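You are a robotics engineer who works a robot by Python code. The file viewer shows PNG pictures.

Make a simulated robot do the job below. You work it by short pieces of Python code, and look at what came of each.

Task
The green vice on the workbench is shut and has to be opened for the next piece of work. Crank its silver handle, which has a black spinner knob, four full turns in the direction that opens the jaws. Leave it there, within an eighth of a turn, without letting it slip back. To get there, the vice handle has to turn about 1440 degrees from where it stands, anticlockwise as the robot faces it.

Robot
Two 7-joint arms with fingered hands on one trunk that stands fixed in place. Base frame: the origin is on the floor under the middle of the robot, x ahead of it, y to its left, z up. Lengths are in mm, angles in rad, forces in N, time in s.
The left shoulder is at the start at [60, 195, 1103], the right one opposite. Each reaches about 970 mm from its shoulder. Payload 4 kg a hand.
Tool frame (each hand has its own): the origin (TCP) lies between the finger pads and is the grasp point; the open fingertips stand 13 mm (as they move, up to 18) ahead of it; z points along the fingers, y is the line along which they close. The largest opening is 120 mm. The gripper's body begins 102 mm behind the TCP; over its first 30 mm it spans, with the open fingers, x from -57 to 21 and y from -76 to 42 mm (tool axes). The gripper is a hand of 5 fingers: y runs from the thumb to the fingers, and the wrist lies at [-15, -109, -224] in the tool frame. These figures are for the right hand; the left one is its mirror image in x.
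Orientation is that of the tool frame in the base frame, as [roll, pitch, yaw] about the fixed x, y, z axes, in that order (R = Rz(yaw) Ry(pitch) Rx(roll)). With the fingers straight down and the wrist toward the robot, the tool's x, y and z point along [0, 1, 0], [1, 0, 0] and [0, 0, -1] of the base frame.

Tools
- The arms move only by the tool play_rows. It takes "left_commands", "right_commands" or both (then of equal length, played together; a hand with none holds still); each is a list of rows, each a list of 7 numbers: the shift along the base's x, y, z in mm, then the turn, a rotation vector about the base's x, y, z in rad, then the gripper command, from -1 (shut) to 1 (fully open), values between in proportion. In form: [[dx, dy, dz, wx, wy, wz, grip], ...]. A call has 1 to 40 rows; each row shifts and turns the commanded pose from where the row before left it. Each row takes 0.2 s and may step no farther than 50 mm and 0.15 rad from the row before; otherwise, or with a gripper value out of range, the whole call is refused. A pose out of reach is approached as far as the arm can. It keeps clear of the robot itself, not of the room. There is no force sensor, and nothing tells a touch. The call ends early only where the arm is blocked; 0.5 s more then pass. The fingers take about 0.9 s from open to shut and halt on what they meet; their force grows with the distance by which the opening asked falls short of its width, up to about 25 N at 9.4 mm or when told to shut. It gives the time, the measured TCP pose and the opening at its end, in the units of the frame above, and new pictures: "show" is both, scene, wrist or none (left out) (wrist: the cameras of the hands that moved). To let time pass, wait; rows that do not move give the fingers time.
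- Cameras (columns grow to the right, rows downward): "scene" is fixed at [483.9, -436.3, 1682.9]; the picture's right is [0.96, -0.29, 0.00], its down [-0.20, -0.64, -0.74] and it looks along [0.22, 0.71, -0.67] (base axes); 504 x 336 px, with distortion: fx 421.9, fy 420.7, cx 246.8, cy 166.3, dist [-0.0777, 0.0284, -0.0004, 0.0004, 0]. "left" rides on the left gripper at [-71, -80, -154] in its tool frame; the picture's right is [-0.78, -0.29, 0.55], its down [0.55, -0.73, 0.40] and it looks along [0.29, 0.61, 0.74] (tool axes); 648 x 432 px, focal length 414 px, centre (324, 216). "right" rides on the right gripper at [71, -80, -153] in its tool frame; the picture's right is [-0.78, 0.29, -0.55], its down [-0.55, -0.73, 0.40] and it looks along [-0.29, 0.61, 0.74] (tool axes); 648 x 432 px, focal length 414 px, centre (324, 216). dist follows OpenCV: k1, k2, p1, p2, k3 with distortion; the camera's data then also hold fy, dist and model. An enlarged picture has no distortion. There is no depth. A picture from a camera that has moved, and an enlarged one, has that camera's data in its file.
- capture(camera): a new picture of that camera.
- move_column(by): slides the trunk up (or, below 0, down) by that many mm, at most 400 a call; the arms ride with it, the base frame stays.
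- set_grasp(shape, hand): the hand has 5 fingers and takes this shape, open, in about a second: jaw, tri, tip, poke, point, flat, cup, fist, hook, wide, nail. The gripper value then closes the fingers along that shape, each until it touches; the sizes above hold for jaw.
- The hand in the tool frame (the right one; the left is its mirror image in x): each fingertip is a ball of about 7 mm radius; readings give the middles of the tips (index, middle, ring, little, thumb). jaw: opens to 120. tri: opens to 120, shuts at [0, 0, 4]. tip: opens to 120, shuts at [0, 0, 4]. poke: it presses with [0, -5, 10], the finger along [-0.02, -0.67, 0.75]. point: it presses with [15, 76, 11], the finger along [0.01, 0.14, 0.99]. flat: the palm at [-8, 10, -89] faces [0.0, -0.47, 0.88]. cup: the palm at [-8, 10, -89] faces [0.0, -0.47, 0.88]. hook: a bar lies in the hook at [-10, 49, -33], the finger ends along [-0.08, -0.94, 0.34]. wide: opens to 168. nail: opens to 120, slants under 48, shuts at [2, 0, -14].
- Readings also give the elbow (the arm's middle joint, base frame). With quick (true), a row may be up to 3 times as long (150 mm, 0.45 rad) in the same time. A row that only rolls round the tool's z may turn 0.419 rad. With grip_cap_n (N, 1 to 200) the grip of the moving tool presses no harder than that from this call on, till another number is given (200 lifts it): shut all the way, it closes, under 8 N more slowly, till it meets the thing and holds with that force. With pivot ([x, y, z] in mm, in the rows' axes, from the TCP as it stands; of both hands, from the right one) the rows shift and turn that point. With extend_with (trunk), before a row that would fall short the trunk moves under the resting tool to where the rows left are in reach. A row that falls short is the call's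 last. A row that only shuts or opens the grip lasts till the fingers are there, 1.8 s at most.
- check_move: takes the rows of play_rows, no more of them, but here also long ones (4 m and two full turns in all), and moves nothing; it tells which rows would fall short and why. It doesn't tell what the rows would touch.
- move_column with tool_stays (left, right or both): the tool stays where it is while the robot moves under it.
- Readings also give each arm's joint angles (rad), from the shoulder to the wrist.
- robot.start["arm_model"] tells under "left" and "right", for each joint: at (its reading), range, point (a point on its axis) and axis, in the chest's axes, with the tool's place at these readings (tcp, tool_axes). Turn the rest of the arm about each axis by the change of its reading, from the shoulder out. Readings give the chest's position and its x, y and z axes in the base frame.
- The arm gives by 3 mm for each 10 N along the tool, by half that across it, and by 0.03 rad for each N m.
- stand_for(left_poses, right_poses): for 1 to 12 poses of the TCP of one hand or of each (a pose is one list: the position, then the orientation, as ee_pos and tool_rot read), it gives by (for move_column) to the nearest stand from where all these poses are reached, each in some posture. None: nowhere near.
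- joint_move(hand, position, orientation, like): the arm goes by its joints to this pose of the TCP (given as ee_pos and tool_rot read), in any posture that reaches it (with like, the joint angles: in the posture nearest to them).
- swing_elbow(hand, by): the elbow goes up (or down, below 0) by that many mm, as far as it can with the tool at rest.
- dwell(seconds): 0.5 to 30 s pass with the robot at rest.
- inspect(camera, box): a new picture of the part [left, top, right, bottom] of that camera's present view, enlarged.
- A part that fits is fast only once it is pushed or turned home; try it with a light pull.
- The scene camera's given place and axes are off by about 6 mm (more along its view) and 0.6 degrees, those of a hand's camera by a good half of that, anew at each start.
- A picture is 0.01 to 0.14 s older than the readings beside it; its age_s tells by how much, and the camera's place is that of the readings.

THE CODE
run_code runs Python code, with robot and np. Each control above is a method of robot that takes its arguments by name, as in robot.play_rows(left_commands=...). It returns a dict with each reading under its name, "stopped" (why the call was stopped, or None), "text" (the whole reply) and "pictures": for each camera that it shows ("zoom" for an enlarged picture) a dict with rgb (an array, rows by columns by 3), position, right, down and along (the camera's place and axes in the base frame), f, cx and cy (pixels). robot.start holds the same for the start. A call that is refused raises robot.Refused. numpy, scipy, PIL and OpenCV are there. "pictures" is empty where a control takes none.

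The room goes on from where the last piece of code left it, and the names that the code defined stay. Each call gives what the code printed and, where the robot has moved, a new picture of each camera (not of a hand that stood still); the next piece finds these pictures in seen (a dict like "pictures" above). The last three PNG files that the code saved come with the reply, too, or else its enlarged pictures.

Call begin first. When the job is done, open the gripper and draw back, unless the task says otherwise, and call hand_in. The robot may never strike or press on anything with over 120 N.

Request:
begin()

```text
The code runs in /workdir/runs/start0.
clock: 0.0
left_ee_pos: [633.3, 237.9, 1225.4]
left_tool_rot: [-3.141, 0.001, 1.573]
left_grip_width: 119.7
left_shape: jaw
left_fingertips: [[-5.2, 66.3, 4.9], [11.9, 67.2, 5.2], [27.7, 67.7, 0.0], [43.2, 67.9, -18.2], [0.1, -66.6, 2.0]]
left_joint angles: [0.187, 0.199, 0.508, 1.59, -0.712, 0.909, 0.482]
left_elbow: [162.2, 315.9, 1421.2]
right_ee_pos: [453.5, -183.7, 1256.0]
right_tool_rot: [-3.139, 0.0, 1.57]
right_grip_width: 119.7
right_shape: jaw
right_fingertips: [[5.9, 67.2, 5.5], [-10.1, 67.0, 5.1], [-28.2, 67.9, 0.1], [-42.8, 69.4, -17.8], [0.2, -66.9, 1.4]]
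right_joint angles: [-0.262, -0.265, 0.257, 2.03, -0.609, 1.0, 0.646]
right_elbow: [1.1, -318.2, 1426.7]
trunk travel left (down, up): [-525.0, 65.0]
chest position: [1.8, 0.6, 1103.2]
chest axes: [[1.0, -0.0002, -0.0012], [0.0002, 1.0, -0.0001], [0.0012, 0.0001, 1.0]]
at 0 s; pictures: scene, right, left
```

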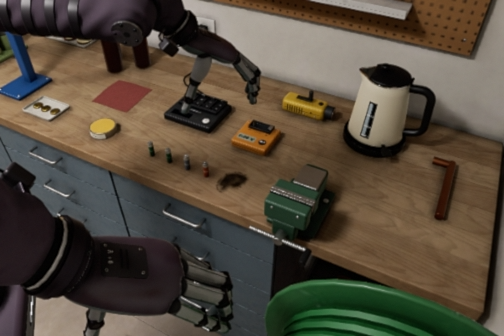

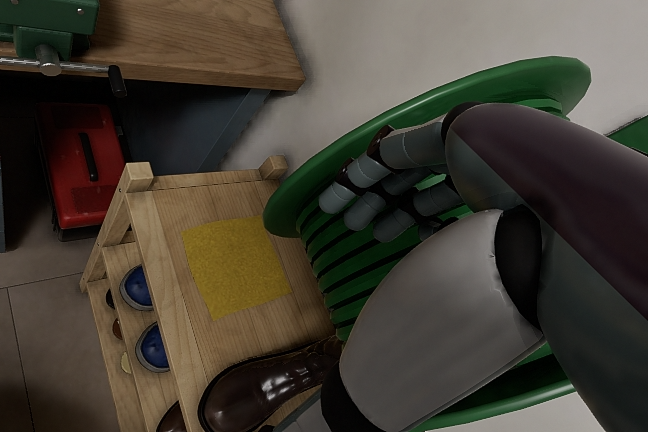

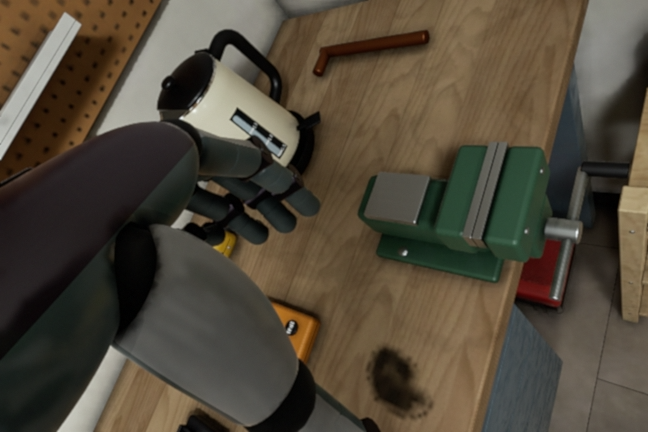

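```python
import json
s=robot.start
print(s.keys())
for k,v in s['pictures'].items():
    print(k,{a:b for a,b in v.items() if a!='rgb'})
print(s['arm_model'])
r1=robot.inspect(camera='scene',box=[230,150,350,280])
r2=robot.inspect(camera='left',box=[470,120,648,330])
r3=robot.inspect(camera='right',box=[0,0,180,130])
print(r1['text']);print(r2['text'])
```

```text
dict_keys(['stopped', 'text', 'clock', 'left_ee_pos', 'left_tool_rot', 'left_grip_width', 'left_shape', 'left_fingertips', 'left_joint angles', 'left_elbow', 'right_ee_pos', 'right_tool_rot', 'right_grip_width', 'right_shape', 'right_fingertips', 'right_joint angles', 'right_elbow', 'trunk travel left (down, up)', 'chest position', 'chest axes', 'pictures', 'arm_model'])
scene {'position': array([ 483.9, -436.3, 1682.9]), 'right': array([ 0.9558, -0.2939,  0.    ]), 'down': array([-0.1983, -0.6448, -0.7382]), 'along': array([ 0.217 ,  0.7056, -0.6746]), 'f': 421.9, 'cx': 246.8, 'cy': 166.3, 'fy': 420.7, 'dist': array([-0.0777,  0.0284, -0.0004,  0.0004,  0.    ]), 'model': 'radial', 'age_s': 0.103}
right {'position': array([ 374.4, -113.5, 1409.8]), 'right': array([ 0.291 , -0.7845,  0.5476]), 'down': array([-0.7364, -0.549 , -0.3953]), 'along': array([ 0.6108, -0.2882, -0.7375]), 'f': 414.0, 'cx': 324.0, 'cy': 216.0, 'age_s': 0.104}
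left {'position': array([ 555.1,  167.4, 1377.8]), 'right': array([-0.2926, -0.7844, -0.5469]), 'down': array([-0.7346,  0.5504, -0.3965]), 'along': array([ 0.6121,  0.2858, -0.7373]), 'f': 414.0, 'cx': 324.0, 'cy': 216.0, 'age_s': 0.111}
{'left': {'at': [0.18658, 0.19827, 0.50807, 1.59034, -0.71262, 0.90879, 0.48223], 'range': [[-2.25147, 2.25147], [-1.46608, 2.05949], [-2.56563, 2.56563], [0.03491, 2.56563], [-2.86234, 2.86234], [-2.00713, 2.00713], [-3.00197, 3.00197]], 'point': [[58.9, 137.6, -155.7], [58.7, 194.5, 0.4], [79.0, 233.7, 96.4], [161.6, 311.5, 318.6], [274.5, 283.8, 345.0], [521.8, 253.2, 346.6], [564.0, 253.2, 290.8]], 'axis': [[-0.0011, 0.3428, 0.9394], [-0.1851, 0.9231, -0.3371], [-0.1924, -0.3704, -0.9087], [0.3071, 0.8568, -0.4143], [-0.9281, 0.366, 0.0688], [0.3701, 0.8859, 0.2799], [-0.6031, 0.0, 0.7977]], 'slides': [False, False, False, False, False, False, False], 'tcp': [630.8, 238.3, 123.1], 'tool_axes': [[0.0002, 1.0, 0.0002], [1.0, -0.0002, 0.0017], [0.0017, 0.0001, -1.0]]}, 'right': {'at': [-0.26162, -0.26564, 0.25709, 2.02912, -0.60929, 1.00025, 0.64647], 'range': [[-2.25147, 2.25147], [-1.46608, 2.05949], [-2.56563, 2.56563], [0.03491, 2.56563], [-2.86234, 2.86234], [-2.00713, 2.00713], [-3.00197, 3.00197]], 'point': [[58.9, -137.7, -155.8], [58.7, -194.7, 0.3], [31.8, -236.4, 93.6], [0.4, -319.8, 326.7], [103.3, -269.6, 360.3], [341.7, -199.5, 377.6], [383.9, -199.5, 321.8]], 'axis': [[0.0011, 0.343, -0.9394], [-0.2591, 0.9074, 0.331], [-0.2547, -0.3947, 0.8828], [-0.4875, 0.8408, 0.2353], [0.8616, 0.5069, -0.026], [-0.4806, 0.7983, -0.363], [0.6028, 0.0, -0.7979]], 'slides': [False, False, False, False, False, False, False], 'tcp': [450.6, -184.5, 154.1], 'tool_axes': [[0.0001, 1.0, 0.0001], [1.0, -0.0001, 0.0012], [0.0012, 0.0001, -1.0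]]}}
2.52 times; it has an f, cx and cy of its own
2.06 times; it has an f, cx and cy of its own
at 0 s; pictures: 002_zoom.png, 003_zoom.png, 004_zoom.png
```

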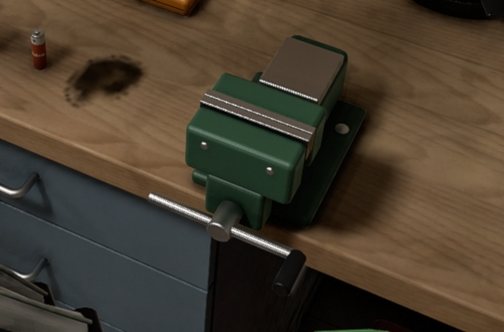

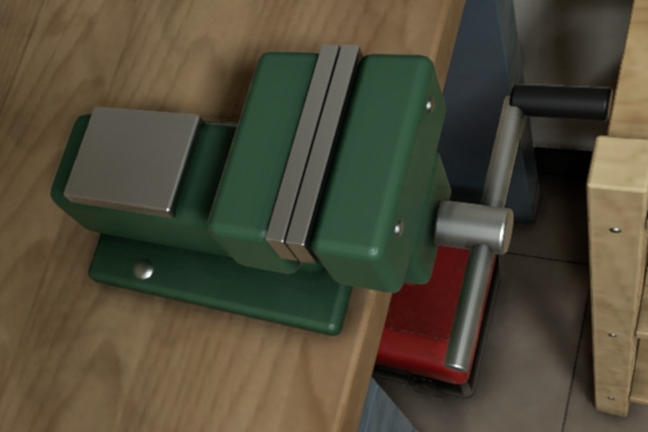

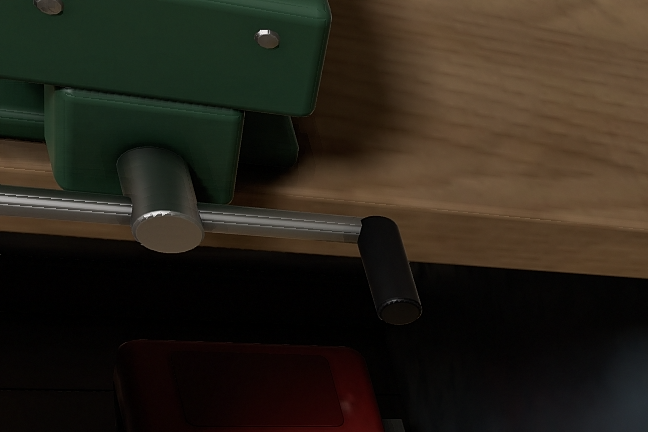

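```python
def ray(p,u,v):
    d=np.array(p['along'])+ (u-p['cx'])/p['f']*np.array(p['right'])+(v-p['cy'])/p.get('fy',p['f'])*np.array(p['down'])
    return np.array(p['position'],float), d/np.linalg.norm(d)
def tri(*rs):
    A=np.zeros((3,3));b=np.zeros(3)
    for o,d in rs:
        M=np.eye(3)-np.outer(d,d);A+=M;b+=M@o
    x=np.linalg.solve(A,b)
    return x,[round(float(np.linalg.norm(np.cross(x-o,d))),1) for o,d in rs]
def proj(p,x):
    d=np.array(x)-np.array(p['position']);z=d@p['along']
    return np.array([p['cx']+p['f']*(d@p['right'])/z,p['cy']+p.get('fy',p['f'])*(d@p['down'])/z])
S,L,R=[r['pictures']['zoom'] for r in (r1,r2,r3)]
for p in (S,L,R): print({a:b for a,b in p.items() if a!='rgb'},p['rgb'].shape)
np.set_printoptions(precision=3,suppress=True)
print('hub',tri(ray(S,219,232),ray(L,506,231),ray(R,167,232)))
print('knobtip',tri(ray(S,282,288),ray(L,610,103),ray(R,400,311)))
print('knobbase',tri(ray(S,297,257),ray(L,513,97),ray(R,378,225)))
print('barend',tri(ray(S,150,196),ray(L,456,367)))
print('screwL',tri(ray(S,204,146),ray(L,399,228),ray(R,49,5)))
print('screwR',tri(ray(S,269,171),ray(L,430,105),ray(R,267,39)))
```

```text
{'position': array([ 483.9, -436.3, 1682.9]), 'right': array([ 0.9558, -0.2939,  0.    ]), 'down': array([-0.1983, -0.6448, -0.7382]), 'along': array([ 0.217 ,  0.7056, -0.6746]), 'f': 1063.3, 'cx': 141.9, 'cy': 41.4, 'age_s': 0.103} (332, 504, 3)
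{'position': array([ 555.1,  167.4, 1377.8]), 'right': array([-0.2926, -0.7844, -0.5469]), 'down': array([-0.7346,  0.5504, -0.3965]), 'along': array([ 0.6121,  0.2858, -0.7373]), 'f': 851.6, 'cx': -18.5, 'cy': 197.5, 'age_s': 0.111} (432, 648, 3)
{'position': array([ 374.4, -113.5, 1409.8]), 'right': array([ 0.291 , -0.7845,  0.5476]), 'down': array([-0.7364, -0.549 , -0.3953]), 'along': array([ 0.6108, -0.2882, -0.7375]), 'f': 1375.7, 'cx': 1076.7, 'cy': 717.8, 'age_s': 0.104} (432, 648, 3)
hub (array([718.429,  97.077, 927.819]), [1.0, 3.5, 4.1])
knobtip (array([747.7  ,  24.916, 929.734]), [0.8, 2.9, 3.6])
knobbase (array([775.168,  52.394, 929.764]), [2.8, 3.8, 3.1])
barend (array([673.956, 150.73 , 930.492]), [1.9, 1.9])
screwL (array([717.192, 139.588, 996.56 ]), [1.4, 3.4, 3.6])
screwR (array([760.266,  96.545, 996.958]), [1.5, 3.3, 3.2])
at 0 s; pictures: none, as the robot has not moved
```

```python
from PIL import Image
import cv2
P=robot.start['pictures']
def rayd(p,u,v):
    if 'dist' in p:
        K=np.array([[p['f'],0,p['cx']],[0,p['fy'],p['cy']],[0,0,1]])
        x,y=cv2.undistortPoints(np.array([[[u,v]]],float),K,np.array(p['dist']))[0,0]
        d=np.array(p['along'])+x*np.array(p['right'])+y*np.array(p['down'])
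        return np.array(p['position'],float),d/np.linalg.norm(d)
    return ray(p,u,v)
def atz(r,z): o,d=r; return o+d*(z-o[2])/d[2]
sc=[(266,325),(268,305),(285,287),(310,280),(340,279),(400,290),(450,310),(495,334)]
rc=[(272,236),(263,215),(280,185),(330,145),(400,106),(470,76),(540,58),(580,58),(591,75),(580,105)]
for z in (900,1000,1050,1100,1150,1200):
    print(z)
    print('  scene',[tuple(atz(rayd(P['scene'],*q),z)[:2].round().astype(int).tolist()) for q in sc])
    print('  right',[tuple(atz(rayd(P['right'],*q),z)[:2].round().astype(int).tolist()) for q in rc])
print('rack post', tri(ray(P['right'],139,170),ray(P['left'],637,195)))
Image.fromarray(P['scene']['rgb']).resize((1512,1008),Image.LANCZOS).save('a.png')
Image.fromarray(P['right']['rgb']).resize((1296,864),Image.LANCZOS).save('b.png')
```

```text
900
  scene [(636, -71), (654, -31), (702, -2), (759, -2), (821, -19), (930, -83), (1003, -156), (1057, -228)]
  right [(707, -247), (730, -220), (797, -222), (945, -272), (1198, -388), (1569, -584), (2142, -940), (2577, -1272), (2517, -1353), (2094, -1203)]
1000
  scene [(616, -118), (632, -83), (674, -58), (723, -58), (778, -72), (873, -128), (937, -191), (984, -255)]
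  right [(642, -221), (660, -199), (714, -201), (833, -241), (1037, -334), (1335, -492), (1796, -778), (2145, -1045), (2096, -1110), (1757, -989)]
1050
  scene [(607, -141), (621, -109), (660, -85), (706, -85), (756, -99), (845, -150), (904, -209), (947, -268)]
  right [(609, -208), (625, -189), (673, -190), (777, -225), (956, -307), (1218, -446), (1622, -697), (1929, -931), (1886, -988), (1588, -883)]
1100
  scene [(597, -164), (610, -135), (646, -113), (688, -113), (735, -126), (816, -173), (871, -227), (911, -281)]
  right [(577, -195), (590, -178), (631, -180), (721, -210), (875, -280), (1100, -400), (1449, -616), (1713, -818), (1676, -867), (1420, -776)]
1150
  scene [(587, -188), (599, -160), (632, -141), (671, -141), (713, -152), (788, -196), (838, -245), (874, -294)]
  right [(544, -182), (556, -168), (590, -169), (665, -194), (794, -253), (983, -353), (1275, -535), (1497, -704), (1466, -745), (1251, -669)]
1200
  scene [(577, -211), (589, -186), (618, -168), (653, -168), (692, -179), (759, -218), (804, -263), (837, -308)]
  right [(511, -168), (521, -157), (548, -158), (609, -179), (714, -226), (866, -307), (1102, -454), (1281, -590), (1256, -624), (1082, -562)]
rack post (array([798.693, -24.891, 715.408]), [7.5, 7.5])
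at 0 s; pictures: a.png, b.png
```

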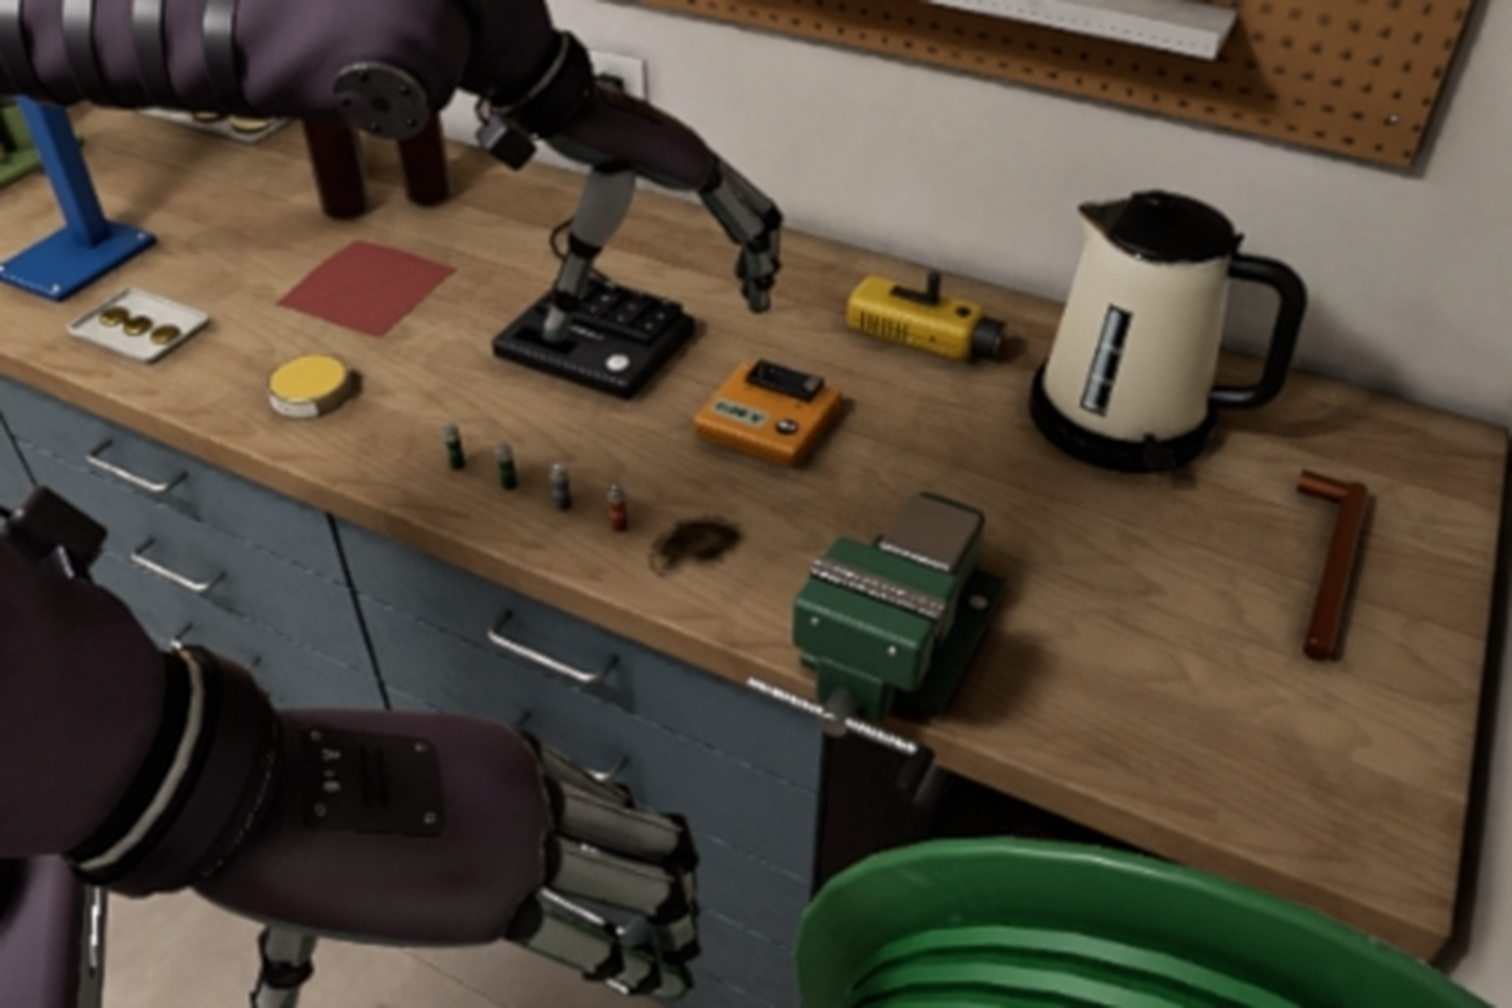

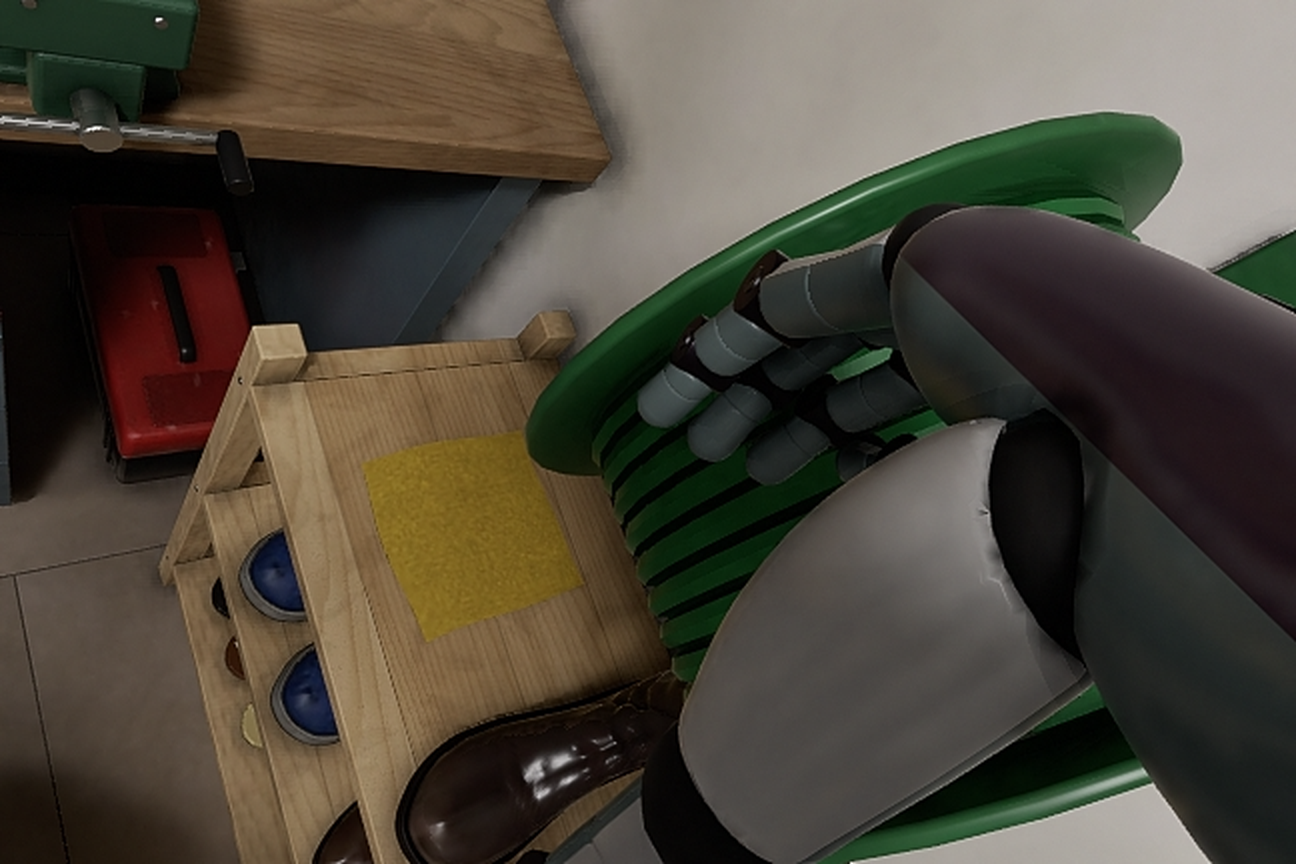

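```python
rows=[[-12,25,6,0,0,0,1]]*6
print(robot.check_move(right_commands=rows)['text'])
r=robot.play_rows(right_commands=rows,show='both')
print(r['text'])
V1=r['pictures']
```

```text
every row is in reach
right fingertips at the last pose, as now bent (base frame): [[447.0, -28.0, 1287.0], [447.0, -45.0, 1287.0], [448.0, -62.0, 1292.0], [449.0, -77.0, 1310.0], [313.0, -34.0, 1290.0]]
clock: 2.5
left_ee_pos: [633.4, 238.4, 1223.9]
left_tool_rot: [-3.139, 0.001, 1.573]
left_grip_width: 119.7
left_shape: jaw
left_fingertips: [[-5.2, 66.3, 4.9], [11.9, 67.2, 5.2], [27.7, 67.7, 0.0], [43.2, 67.9, -18.2], [0.1, -66.6, 2.0]]
left_joint angles: [0.187, 0.199, 0.508, 1.59, -0.71, 0.909, 0.48]
left_elbow: [162.2, 315.9, 1421.2]
right_ee_pos: [379.9, -33.7, 1293.5]
right_tool_rot: [-3.139, 0.0, 1.57]
right_grip_width: 119.8
right_shape: jaw
right_fingertips: [[5.9, 67.2, 5.5], [-10.1, 67.0, 5.1], [-28.2, 67.9, 0.1], [-42.8, 69.4, -17.8], [0.2, -66.9, 1.4]]
right_joint angles: [-0.387, -0.175, 0.597, 1.977, -0.651, 1.251, 1.059]
right_elbow: [24.0, -309.5, 1437.6]
right joints allow a turn about the tool's z of: [1.047, -2.618]
trunk travel left (down, up): [-525.0, 65.0]
chest position: [1.6, 0.9, 1103.2]
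chest axes: [[1.0, 0.0, -0.0011], [0.0, 1.0, -0.0003], [0.0011, 0.0003, 1.0]]
at 2 s; pictures: scene, right
```

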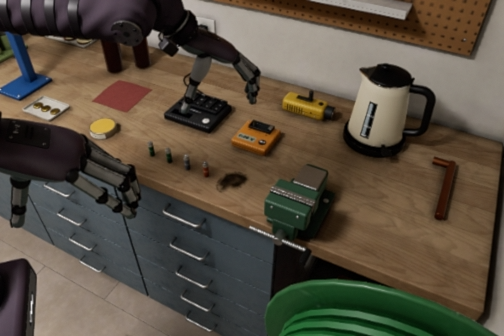

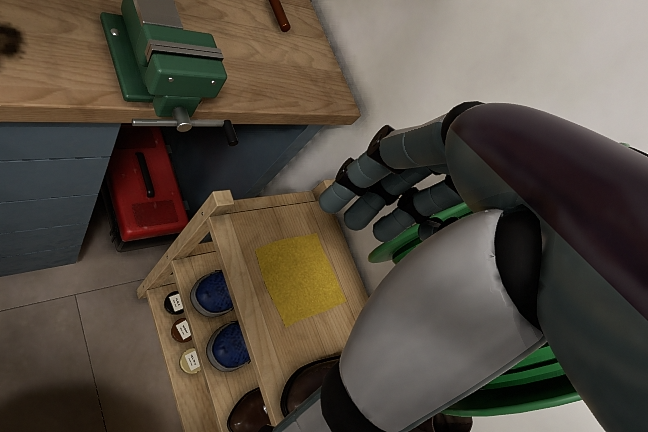

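```python
print('rim tip',tri(ray(P['right'],264,222),ray(V1['right'],368,258)))
print('rim tip',tri(ray(P['right'],264,222),ray(V1['right'],368,258),rayd(P['scene'],267,315)))
print('post',tri(ray(P['right'],139,170),ray(V1['right'],223,198)))
print('post2',tri(ray(P['right'],277,162),ray(V1['right'],326,186)))
print('cloth',tri(ray(P['right'],182,232),ray(V1['right'],256,251)),tri(ray(P['right'],214,320),ray(V1['right'],286,327)))
print('bench corner',tri(ray(P['right'],305,80),ray(V1['right'],360,116)))
rows=[[-6,6,0,0,0,-0.13,1]]*6
print(robot.check_move(right_commands=rows)['text'])
r=robot.play_rows(right_commands=rows,show='wrist')
V2=r['pictures'];print(r['right_ee_pos'],r['right_elbow'])
```

```text
rim tip (array([ 603.586, -189.57 , 1068.171]), [2.2, 2.2])
rim tip (array([ 584.753, -169.609, 1108.653]), [12.2, 12.4, 20.8])
post (array([782.916, -23.908, 728.774]), [0.2, 0.2])
post2 (array([1035.926, -239.383,  672.131]), [2.2, 2.2])
cloth (array([ 745.437, -144.697,  685.531]), [0.5, 0.5]) (array([ 633.618, -275.267,  679.555]), [0.2, 0.2])
bench corner (array([1064.666, -172.477,  890.324]), [0.7, 0.7])
every row is in reach
right fingertips at the last pose, as now bent (base frame): [[396.0, -41.0, 1287.0], [384.0, -53.0, 1287.0], [373.0, -66.0, 1292.0], [363.0, -77.0, 1310.0], [296.0, 49.0, 1290.0]]
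[344.6, 1.8, 1291.9] [107.6, -261.2, 1448.7]
at 4 s; pictures: scene, right
```

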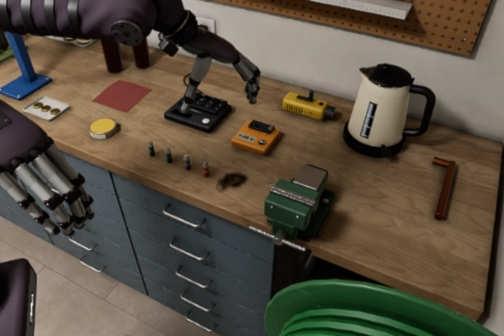

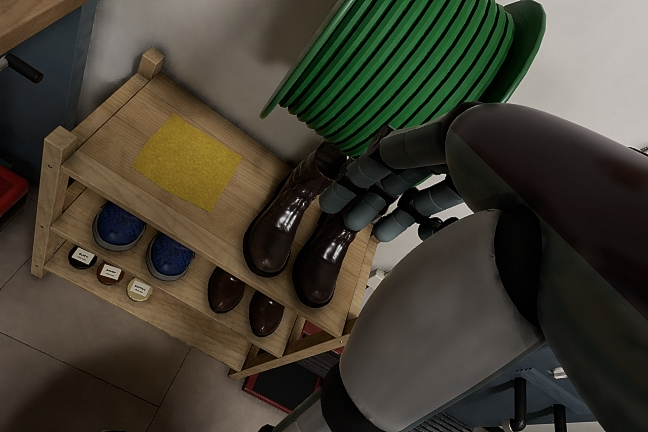

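```python
from scipy.spatial.transform import Rotation as Rot
A=np.array([1,1,0])/2**.5; Sd=np.array([1,-1,0])/2**.5; U=np.array([0,0,1.])
hub=np.array([718.4,97.1,929.])
Rg=np.column_stack([U,Sd,A])
def Rof(e): return Rot.from_euler('xyz',e).as_matrix()
def eul(Rm): return Rot.from_matrix(Rm).as_euler('xyz')
st=r
def rows_to(p0,R0,p1,R1,g,ds=25,dr=0.1):
    w=Rot.from_matrix(R1@R0.T).as_rotvec(); d=np.array(p1)-np.array(p0)
    n=int(max(1,np.ceil(np.linalg.norm(d)/ds),np.ceil(np.linalg.norm(w)/dr)))
    return [list(map(float,np.r_[d/n,w/n,g]))]*n
pre=hub+72*Sd-150*A
rows=rows_to(st['right_ee_pos'],Rof(st['right_tool_rot']),pre,Rg,1)
print(len(rows),pre)
c=robot.check_move(right_commands=rows);print(c['text'],c.keys())
poses=[list(hub+72*(np.cos(t)*Sd+np.sin(t)*U)-a*A)+list(eul(Rg)) for t in np.arange(6)*np.pi/3 for a in (15,45)]
print(robot.stand_for(right_poses=[[float(x) for x in p] for p in poses])['text'])
print(eul(Rg))
```

```text
20 [663.246 -59.878 929.   ]
right hand would fall short: row 9, 10, 11, 12, 13, 14, 15, 16, 17, 18, 19, 20 (row 9: joint 4 at its end (1 is at the shoulder); short by 6.0 mm and 0.017 rad; another posture of the arm reaches the last pose; with extend_with the robot looks for a place from which the rows are in reach)
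right fingertips at the last pose, as now bent (base frame): [[713.0, -104.0, 936.0], [713.0, -104.0, 919.0], [711.0, -108.0, 902.0], [699.0, -121.0, 887.0], [616.0, -12.0, 930.0]] dict_keys(['stopped', 'text', 'right hand would fall short', 'right fingertips at the last pose, as now bent (base frame)', 'pictures'])
solution.py:74: UserWarning: Gimbal lock detected. Setting third angle to zero since it is not possible to uniquely determine all angles.
by: 0.0
[-2.356 -1.571  0.   ]
at 4 s; pictures: scene
```

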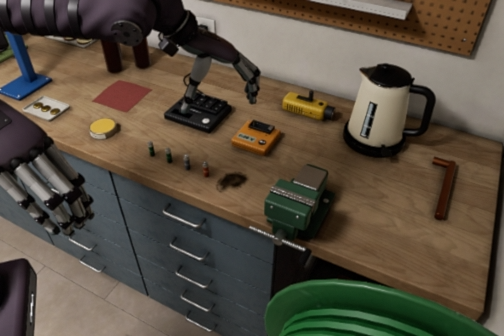

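```python
import warnings; warnings.filterwarnings('ignore')
from scipy.optimize import least_squares
M=robot.start['arm_model']['right']
chest=np.array([1.7,0.7,1103.2])
rng=np.array(M['range'])
def fk(q,ch=None):
    ch=chest if ch is None else ch
    Rm=np.eye(3);t=np.zeros(3);pts=[]
    for i in range(7):
        p=np.array(M['point'][i]);a=np.array(M['axis'][i]);a=a/np.linalg.norm(a)
        pts.append(Rm@p+t+ch)
        Ri=Rot.from_rotvec(a*(q[i]-M['at'][i])).as_matrix()
        t=Rm@(p-Ri@p)+t;Rm=Rm@Ri
    return Rm@np.array(M['tcp'])+t+ch, Rm@np.array(M['tool_axes']).T, np.array(pts)
q=np.array(st['right_joint angles']);print(q,fk(q)[0],st['right_ee_pos'],fk(q)[2][3],st['right_elbow'])
def ik(p,Rm,q0,ch=None,w=0.5):
    def f(q):
        a,b,_=fk(q,ch)
        return np.r_[a-p,300*Rot.from_matrix(b@Rm.T).as_rotvec(),w*(q-q0)]
    s=least_squares(f,np.clip(q0,rng[:,0]+.01,rng[:,1]-.01),bounds=(rng[:,0],rng[:,1]))
    return s.x,np.linalg.norm(s.fun[:6])
rs=np.random.RandomState(0)
out=[]
for i in range(40):
    q0=rs.uniform(rng[:,0],rng[:,1])*0.8
    x,e=ik(hub-30*A,Rg,q0)
    if e<1: 
        el=fk(x)[2][3]; out.append((el[2],x,el,np.min(np.minimum(x-rng[:,0],rng[:,1]-x))))
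for o in sorted(out,key=lambda o:o[0]): print(o[1].round(2),o[2].round(),round(o[3],2))
```

```text
[-0.485  0.119  0.794  1.841 -0.761  1.873  2.014] [ 342.832    1.245 1293.597] [344.6, 1.8, 1291.9] [ 107.625 -260.784 1448.312] [107.6, -261.2, 1448.7]
[ 0.67  1.72  1.18  1.94 -0.35 -1.22 -0.05] [ 354. -347.  976.] 0.34
[ 0.47  1.47  0.97  1.92 -0.22 -1.34  0.26] [ 388. -324. 1071.] 0.59
[ 0.45  1.45  0.94  1.92 -0.21 -1.35  0.29] [ 391. -320. 1081.] 0.61
[ 0.32  1.35  0.47  1.82  2.86  1.38 -2.36] [ 399. -297. 1115.] 0.0
[ 0.32  1.35  0.47  1.82  2.86  1.38 -2.36] [ 399. -297. 1115.] 0.0
[ 0.32  1.35  0.47  1.82  2.86  1.38 -2.36] [ 399. -297. 1115.] 0.0
[ 0.32  1.35  0.47  1.82  2.86  1.38 -2.36] [ 399. -297. 1115.] 0.0
[ 0.35  1.36  0.83  1.9  -0.14 -1.38  0.42] [ 399. -299. 1118.] 0.63
[ 0.25  1.3   0.73  1.89 -0.08 -1.4   0.53] [ 402. -277. 1146.] 0.61
[ 0.21  1.27  0.68  1.89 -0.06 -1.41  0.58] [ 403. -266. 1158.] 0.6
[ 0.17  1.25  0.64  1.88 -0.03 -1.41  0.63] [ 403. -255. 1169.] 0.6
[ 0.14  1.24  0.6   1.88 -0.01 -1.41  0.66] [ 403. -248. 1176.] 0.59
[ 0.02  1.2   0.48  1.87  0.05 -1.42  0.77] [ 401. -218. 1199.] 0.59
[ 2.15 -1.47  2.49  1.76  0.63 -1.13  1.76] [ 273.   70. 1208.] 0.0
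[-0.05  1.18  0.4   1.86  0.09 -1.42  0.84] [ 398. -200. 1211.] 0.59
[-0.07  1.17  0.38  1.86  0.11 -1.42  0.86] [ 397. -194. 1215.] 0.59
[ 2.12 -1.47  2.19  1.95 -2.74  1.14 -1.  ] [ 271.   68. 1215.] 0.0
[ 2.12 -1.47  2.19  1.95 -2.74  1.14 -1.  ] [ 271.   68. 1215.] 0.0
[ 2.12 -1.47  2.19  1.95 -2.74  1.14 -1.  ] [ 271.   68. 1215.] 0.0
[ 2.12 -1.47  2.19  1.95 -2.74  1.14 -1.  ] [ 271.   68. 1215.] 0.0
[ 2.12 -1.47  2.19  1.95 -2.74  1.14 -1.  ] [ 271.   68. 1215.] 0.0
[-0.95  1.43 -0.61  1.76  0.6  -1.16  1.72] [ 282.   59. 1216.] 0.63
[-0.13  1.16  0.32  1.85  0.14 -1.41  0.91] [ 394. -179. 1223.] 0.59
[-0.13  1.16  0.31  1.85  0.14 -1.41  0.92] [ 394. -178. 1223.] 0.59
[-0.19  1.16  0.25  1.84  0.17 -1.41  0.97] [ 390. -163. 1230.] 0.6
[-0.84  1.34 -0.47  1.77  0.53 -1.23  1.59] [ 306.   24. 1235.] 0.72
[-0.31  1.16  0.12  1.83  0.24 -1.39  1.08] [ 380. -130. 1242.] 0.61
[-0.33  1.16  0.1   1.83  0.24 -1.39  1.09] [ 379. -125. 1243.] 0.62
[-0.73  1.27 -0.34  1.79  0.47 -1.28  1.47] [ 328.  -11. 1246.] 0.73
[-0.62  1.22 -0.22  1.8   0.41 -1.32  1.36] [ 345.  -42. 1251.] 0.69
[-0.56  1.2  -0.15  1.8   0.37 -1.34  1.3 ] [ 354.  -61. 1252.] 0.67
[-0.73  1.25 -0.64  1.93 -2.86  1.3  -1.35] [ 332.  -23. 1253.] 0.0
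[-0.73  1.25 -0.64  1.93 -2.86  1.3  -1.35] [ 332.  -23. 1253.] 0.0
[-0.73  1.25 -0.64  1.93 -2.86  1.3  -1.35] [ 332.  -23. 1253.] 0.0
at 4 s; pictures: none, as the robot has not moved
```

```python
def Rroll(ph): return Rot.from_rotvec(A*ph).as_matrix()@Rg
for dz in (0,-150):
  ch=chest+[0,0,dz]
  for ph in (-0.8,0,0.5,1.0,1.57):
    Rm=Rroll(ph); q=np.array([0,1.2,0.45,1.85,0.05,-1.2,0.8])
    q,e=ik(hub-30*A,Rm,q,ch)
    qc=q.copy();Q=[];E=[];er=[]
    for t in np.arange(8)*np.pi/4:
        x,e=ik(hub-30*A+72*(np.cos(t)*Sd+np.sin(t)*U),Rm,qc,ch);Q.append(x);E.append(fk(x,ch)[2][3]);er.append(e)
    Q=np.array(Q);E=np.array(E)
    print(dz,ph,'y',Rm[:,1].round(2),qc.round(2),'margin',np.minimum(Q-rng[:,0],rng[:,1]-Q).min(0).round(2),'elbow',E.mean(0).round(),round(max(er),1))
```

```text
0 -0.8 y [ 0.49 -0.49  0.72] [-0.16  1.32  0.12  1.74 -0.27 -1.78  0.43] margin [2.01 0.55 2.37 0.68 2.51 0.13 2.47] elbow [ 402. -153. 1170.] 0.0
0 0 y [ 0.71 -0.71  0.  ] [-0.    1.19  0.46  1.86  0.07 -1.42  0.8 ] margin [2.16 0.7  2.03 0.61 2.66 0.45 2.14] elbow [ 397. -210. 1201.] 0.0
0 0.5 y [ 0.62 -0.62 -0.48] [ 0.11  1.11  0.62  1.88  0.3  -1.1   0.98] margin [2.06 0.79 1.87 0.62 2.4  0.74 1.97] elbow [ 387. -250. 1219.] 0.0
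0 1.0 y [ 0.38 -0.38 -0.84] [ 0.23  1.04  0.73  1.83  0.58 -0.72  1.1 ] margin [1.95 0.85 1.78 0.65 2.07 1.11 1.82] elbow [ 375. -287. 1230.] 0.0
0 1.57 y [ 0. -0. -1.] [ 0.09  0.9   0.47  1.71  0.8  -0.12  1.5 ] margin [2.01 0.96 1.93 0.73 1.93 1.66 1.32] elbow [ 356. -262. 1278.] 0.0
-150 -0.8 y [ 0.49 -0.49  0.72] [-0.17  0.95  0.25  1.94 -0.17 -1.6   0.37] margin [1.99 0.93 2.24 0.54 2.58 0.26 2.54] elbow [ 361. -194. 1135.] 0.0
-150 0 y [ 0.71 -0.71  0.  ] [-0.04  0.84  0.56  1.95  0.32 -1.24  0.7 ] margin [2.11 1.06 1.93 0.56 2.38 0.59 2.23] elbow [ 343. -234. 1159.] 0.0
-150 0.5 y [ 0.62 -0.62 -0.48] [ 0.06  0.77  0.7   1.89  0.65 -0.92  0.83] margin [2.11 1.13 1.81 0.61 2.01 0.91 2.08] elbow [ 328. -263. 1171.] 0.0
-150 1.0 y [ 0.38 -0.38 -0.84] [ 0.24  0.77  0.87  1.78  1.09 -0.61  0.72] margin [1.91 1.13 1.62 0.68 1.47 1.23 2.08] elbow [ 326. -309. 1155.] 0.0
-150 1.57 y [ 0. -0. -1.] [-0.42  0.58 -0.01  1.74  0.57  0.14  2.11] margin [1.51 1.36 2.32 0.72 2.23 1.68 0.68] elbow [ 267. -203. 1237.] 0.0
at 4 s; pictures: none, as the robot has not moved
```

```python
st=robot.set_grasp(shape='tri',hand='right');print(st['right_fingertips'],st['right_grip_width'])
Rg5=Rroll(0.5)
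R0=Rof(st['right_tool_rot']);p0=np.array(st['right_ee_pos'])
Rmid=Rot.from_rotvec(0.45*Rot.from_matrix(Rg5@R0.T).as_rotvec()).as_matrix()@R0
W1=np.array([550,20,1160.]);W2=hub-130*A+10*U
rowsA=rows_to(p0,R0,W1,Rmid,1);rowsB=rows_to(W1,Rmid,W2,Rg5,1)
print(len(rowsA),len(rowsB))
print(robot.check_move(right_commands=rowsA+rowsB)['text'])
```

```text
[[8.9, 67.3, 5.2], [-9.4, 66.8, 5.2], [-24.5, -10.6, -59.3], [-38.4, -12.0, -66.7], [0.2, -66.9, 1.4]] 119.7
10 10
right hand would fall short: row 17, 18, 19, 20 (row 17: joint 5, 7 at its end (1 is at the shoulder); short by 11.0 mm and 0.052 rad; another posture of the arm reaches the last pose; with extend_with the robot looks for a place from which the rows are in reach)
right fingertips at the last pose, as now bent (base frame): [[674.0, -36.0, 915.0], [668.0, -30.0, 899.0], [569.0, -23.0, 923.0], [558.0, -22.0, 911.0], [586.0, 47.0, 972.0]]
at 5 s; pictures: scene
```

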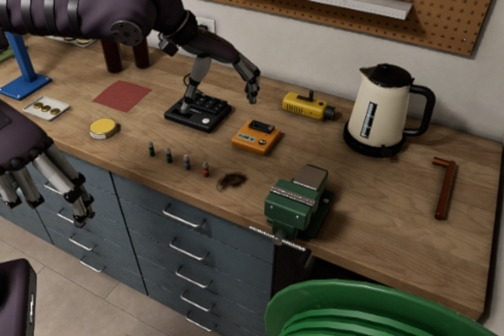

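```python
q0=np.array(st['right_joint angles'])
W1=np.array([600,-10,1090.])
q1,e=ik(W1,Rg5,np.array([-0.1,0.8,0.5,2.0,0.1,-1.1,1.1]));print(q1,e)
for t in np.linspace(0,1,9):
    p,Rm,pts=fk(q0+(q1-q0)*t)
    f=p+Rm@[0,87,5]; th=p+Rm@[0,-75,0]
    print(p.round(),'fing',f.round(),'s',round(f@Sd),'thumb',th.round(),'wrist',pts[5].round(),'elb',pts[3].round())
```

```text
[-0.019  0.41   0.499  2.316  0.567 -0.901  1.184] 0.0011279365122094866
[ 342.    1. 1293.] fing [ 404.  -60. 1289.] s 328 thumb [ 289.   54. 1293.] wrist [ 254.   68. 1516.] elb [ 108. -261. 1448.]
[ 349.   61. 1223.] fing [ 417.   15. 1194.] s 284 thumb [ 290.  101. 1244.] wrist [ 299.   62. 1467.] elb [ 123. -258. 1446.]
[ 350.  118. 1177.] fing [ 416.   90. 1128.] s 231 thumb [ 291.  144. 1215.] wrist [ 337.   48. 1415.] elb [ 140. -257. 1443.]
[ 360.  166. 1154.] fing [ 423.  155. 1094.] s 190 thumb [ 305.  179. 1203.] wrist [ 365.   30. 1362.] elb [ 156. -257. 1439.]
[ 392.  196. 1148.] fing [ 453.  197. 1086.] s 181 thumb [ 337.  200. 1200.] wrist [ 384.    7. 1309.] elb [ 172. -259. 1434.]
[ 444.  198. 1147.] fing [ 508.  202. 1088.] s 217 thumb [ 388.  199. 1197.] wrist [ 393.  -19. 1258.] elb [ 187. -262. 1427.]
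[ 508.  164. 1139.] fing [ 577.  159. 1085.] s 296 thumb [ 450.  173. 1185.] wrist [ 393.  -45. 1210.] elb [ 202. -267. 1420.]
[ 567.   92. 1119.] fing [ 635.   67. 1071.] s 401 thumb [ 510.  118. 1161.] wrist [ 385.  -71. 1167.] elb [ 217. -273. 1412.]
[ 600.  -10. 1090.] fing [ 658.  -60. 1048.] s 508 thumb [ 553.   37. 1126.] wrist [ 369.  -96. 1129.] elb [ 230. -280. 1402.]
at 5 s; pictures: none, as the robot has not moved
```

```python
rl=robot.play_rows(left_commands=[[0,22,10,0,0,0,1]]*6)
print(rl['stopped'],rl['left_ee_pos'],rl['left_elbow'])
st=robot.joint_move(hand='right',position=[float(x) for x in W1],orientation=[float(x) for x in eul(Rg5)],like=[float(x) for x in q1])
print(st['text'])
```

```text
None [633.8, 370.1, 1284.8] [174.9, 330.9, 1407.5]
clock: 12.2
left_ee_pos: [633.8, 370.2, 1285.3]
left_tool_rot: [-3.139, 0.001, 1.573]
left_grip_width: 119.7
left_shape: jaw
left_fingertips: [[-5.2, 66.3, 4.9], [11.9, 67.2, 5.2], [27.7, 67.7, 0.0], [43.2, 67.9, -18.2], [0.1, -66.6, 2.0]]
left_joint angles: [0.325, 0.243, 0.487, 1.208, -0.517, 1.11, 0.082]
left_elbow: [178.6, 326.7, 1407.4]
right_ee_pos: [599.9, -10.3, 1089.8]
right_tool_rot: [-1.575, -1.075, -0.78]
right_grip_width: 119.6
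right_shape: tri
right_fingertips: [[8.9, 67.3, 5.2], [-9.4, 66.8, 5.2], [-24.1, -10.3, -65.7], [-36.5, -11.3, -73.5], [-0.3, -67.1, 1.2]]
right_joint angles: [-0.049, 0.4, 0.473, 2.321, 0.569, -0.901, 1.196]
right_elbow: [228.0, -277.4, 1403.1]
trunk travel left (down, up): [-525.0, 65.0]
chest position: [2.7, 0.0, 1101.5]
chest axes: [[1.0, 0.0, -0.0018], [0.0, 1.0, -0.0006], [0.0018, 0.0006, 1.0]]
at 12 s; pictures: scene, right, left
```

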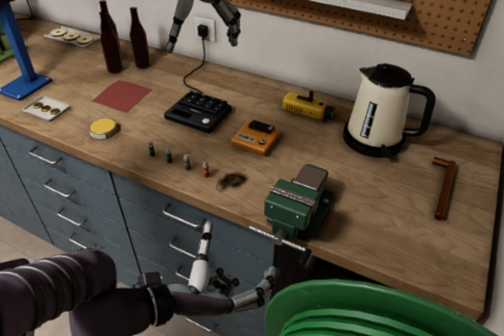

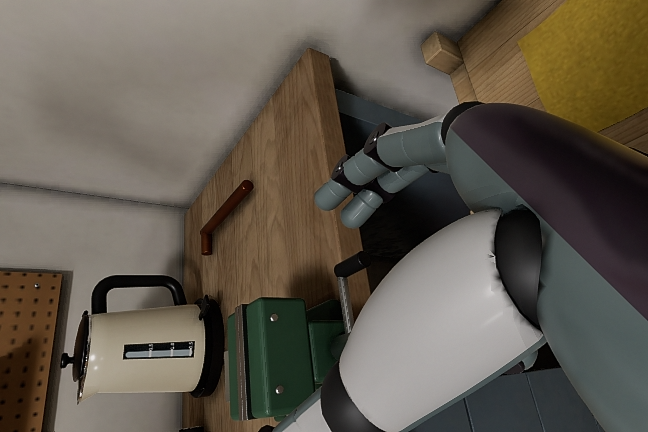

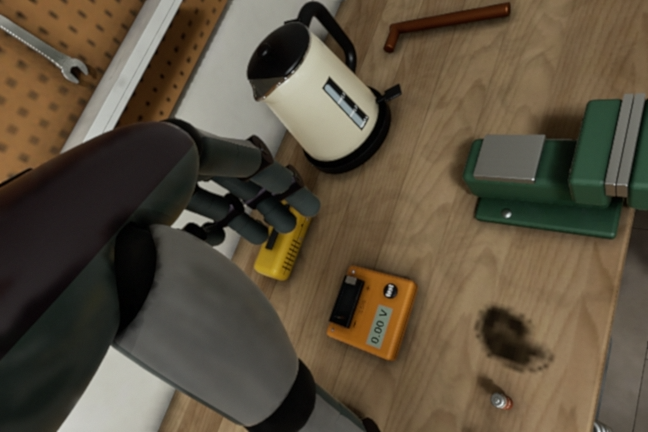

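```python
def go(hand,p1,R1,g,st,ds=25,dr=0.1,show=None,check=True):
    rows=rows_to(np.array(st[hand+'_ee_pos']),Rof(st[hand+'_tool_rot']),p1,R1,g,ds,dr)
    kw={hand+'_commands':rows}
    if check:
        c=robot.check_move(**kw)['text']
        if not c.startswith('every row'): print(c); return st
    if show: kw['show']=show
    s=robot.play_rows(**kw)
    if s['stopped']: print('STOP',s['stopped'])
    return s
RL=Rot.from_rotvec([0,0,-0.35]).as_matrix()@Rof(robot.start['left_tool_rot'])
st=go('left',np.array([650,240,1210.]),RL,1,st)
st=go('right',hub+45*Sd-130*A+10*U,Rg5,1,st,show='both')
print(st['right_ee_pos'],st['right_joint angles'],st['right_elbow'])
V3=st['pictures']
```

```text
[658.8, -26.7, 937.6] [0.099, 0.862, 0.382, 2.159, 0.176, -1.11, 1.288] [351.2, -278.7, 1289.1]
at 16 s; pictures: scene, right, left
```

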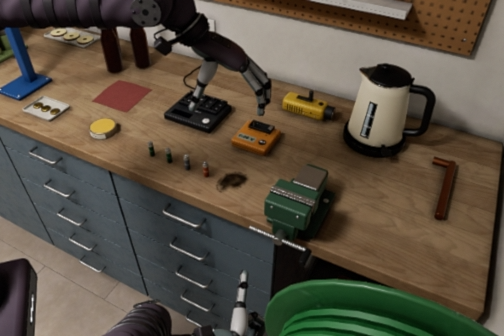

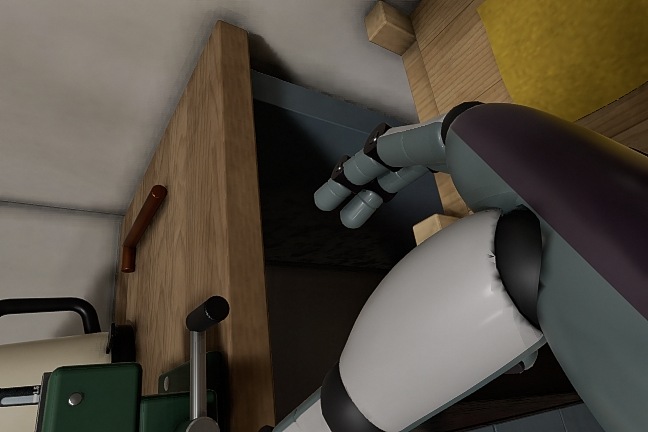

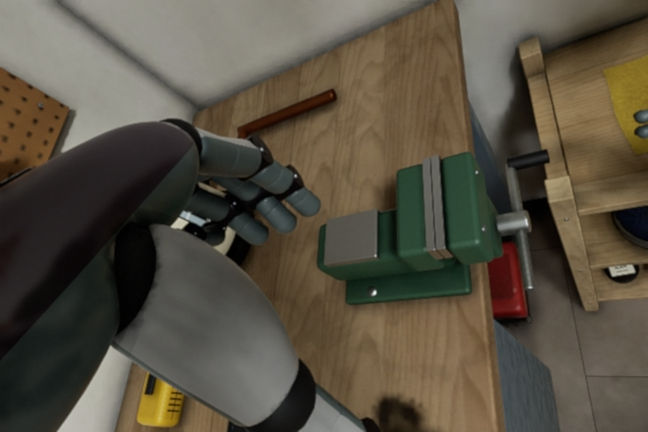

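```python
Z=[]
def zoom(cam,pts,m=35,name=None):
    p=robot.capture(camera=cam)['pictures'][cam]
    uv=np.array([proj(p,x) for x in pts])
    H,W=p['rgb'].shape[:2]
    lo=uv.min(0)-m;hi=uv.max(0)+m
    c=(lo+hi)/2;w=max(hi[0]-lo[0],(hi[1]-lo[1])*1.5);h=w/1.5
    w=min(w,W);h=min(h,H)
    x0=np.clip(c[0]-w/2,0,W-w);y0=np.clip(c[1]-h/2,0,H-h)
    z=robot.inspect(camera=cam,box=[int(x0),int(y0),int(x0+w),int(y0+h)])['pictures']['zoom']
    return z
kt=np.array([747.7,24.9,929.7]);kb=np.array([775.2,52.4,929.8])
st=go('right',hub-55*Sd-120*A+0*U,Rg5,1,st)
Za=zoom('right',[hub,kt,kb,hub-70*Sd])
st=go('right',hub-50*Sd-100*A+75*U,Rg5,1,st)
Zb=zoom('right',[hub,kt,kb,hub-70*Sd])
Zl=zoom('left',[hub,kt,kb,hub-70*Sd],m=15)
for n,z in zip('abc',(Za,Zb,Zl)): Image.fromarray(z['rgb']).resize((1296,864),Image.BICUBIC).save(n+'.png'); print(z['rgb'].shape)
```

```text
(432, 648, 3)
(432, 648, 3)
(432, 648, 3)
at 19 s; pictures: scene, right, a.png, b.png, c.png
```

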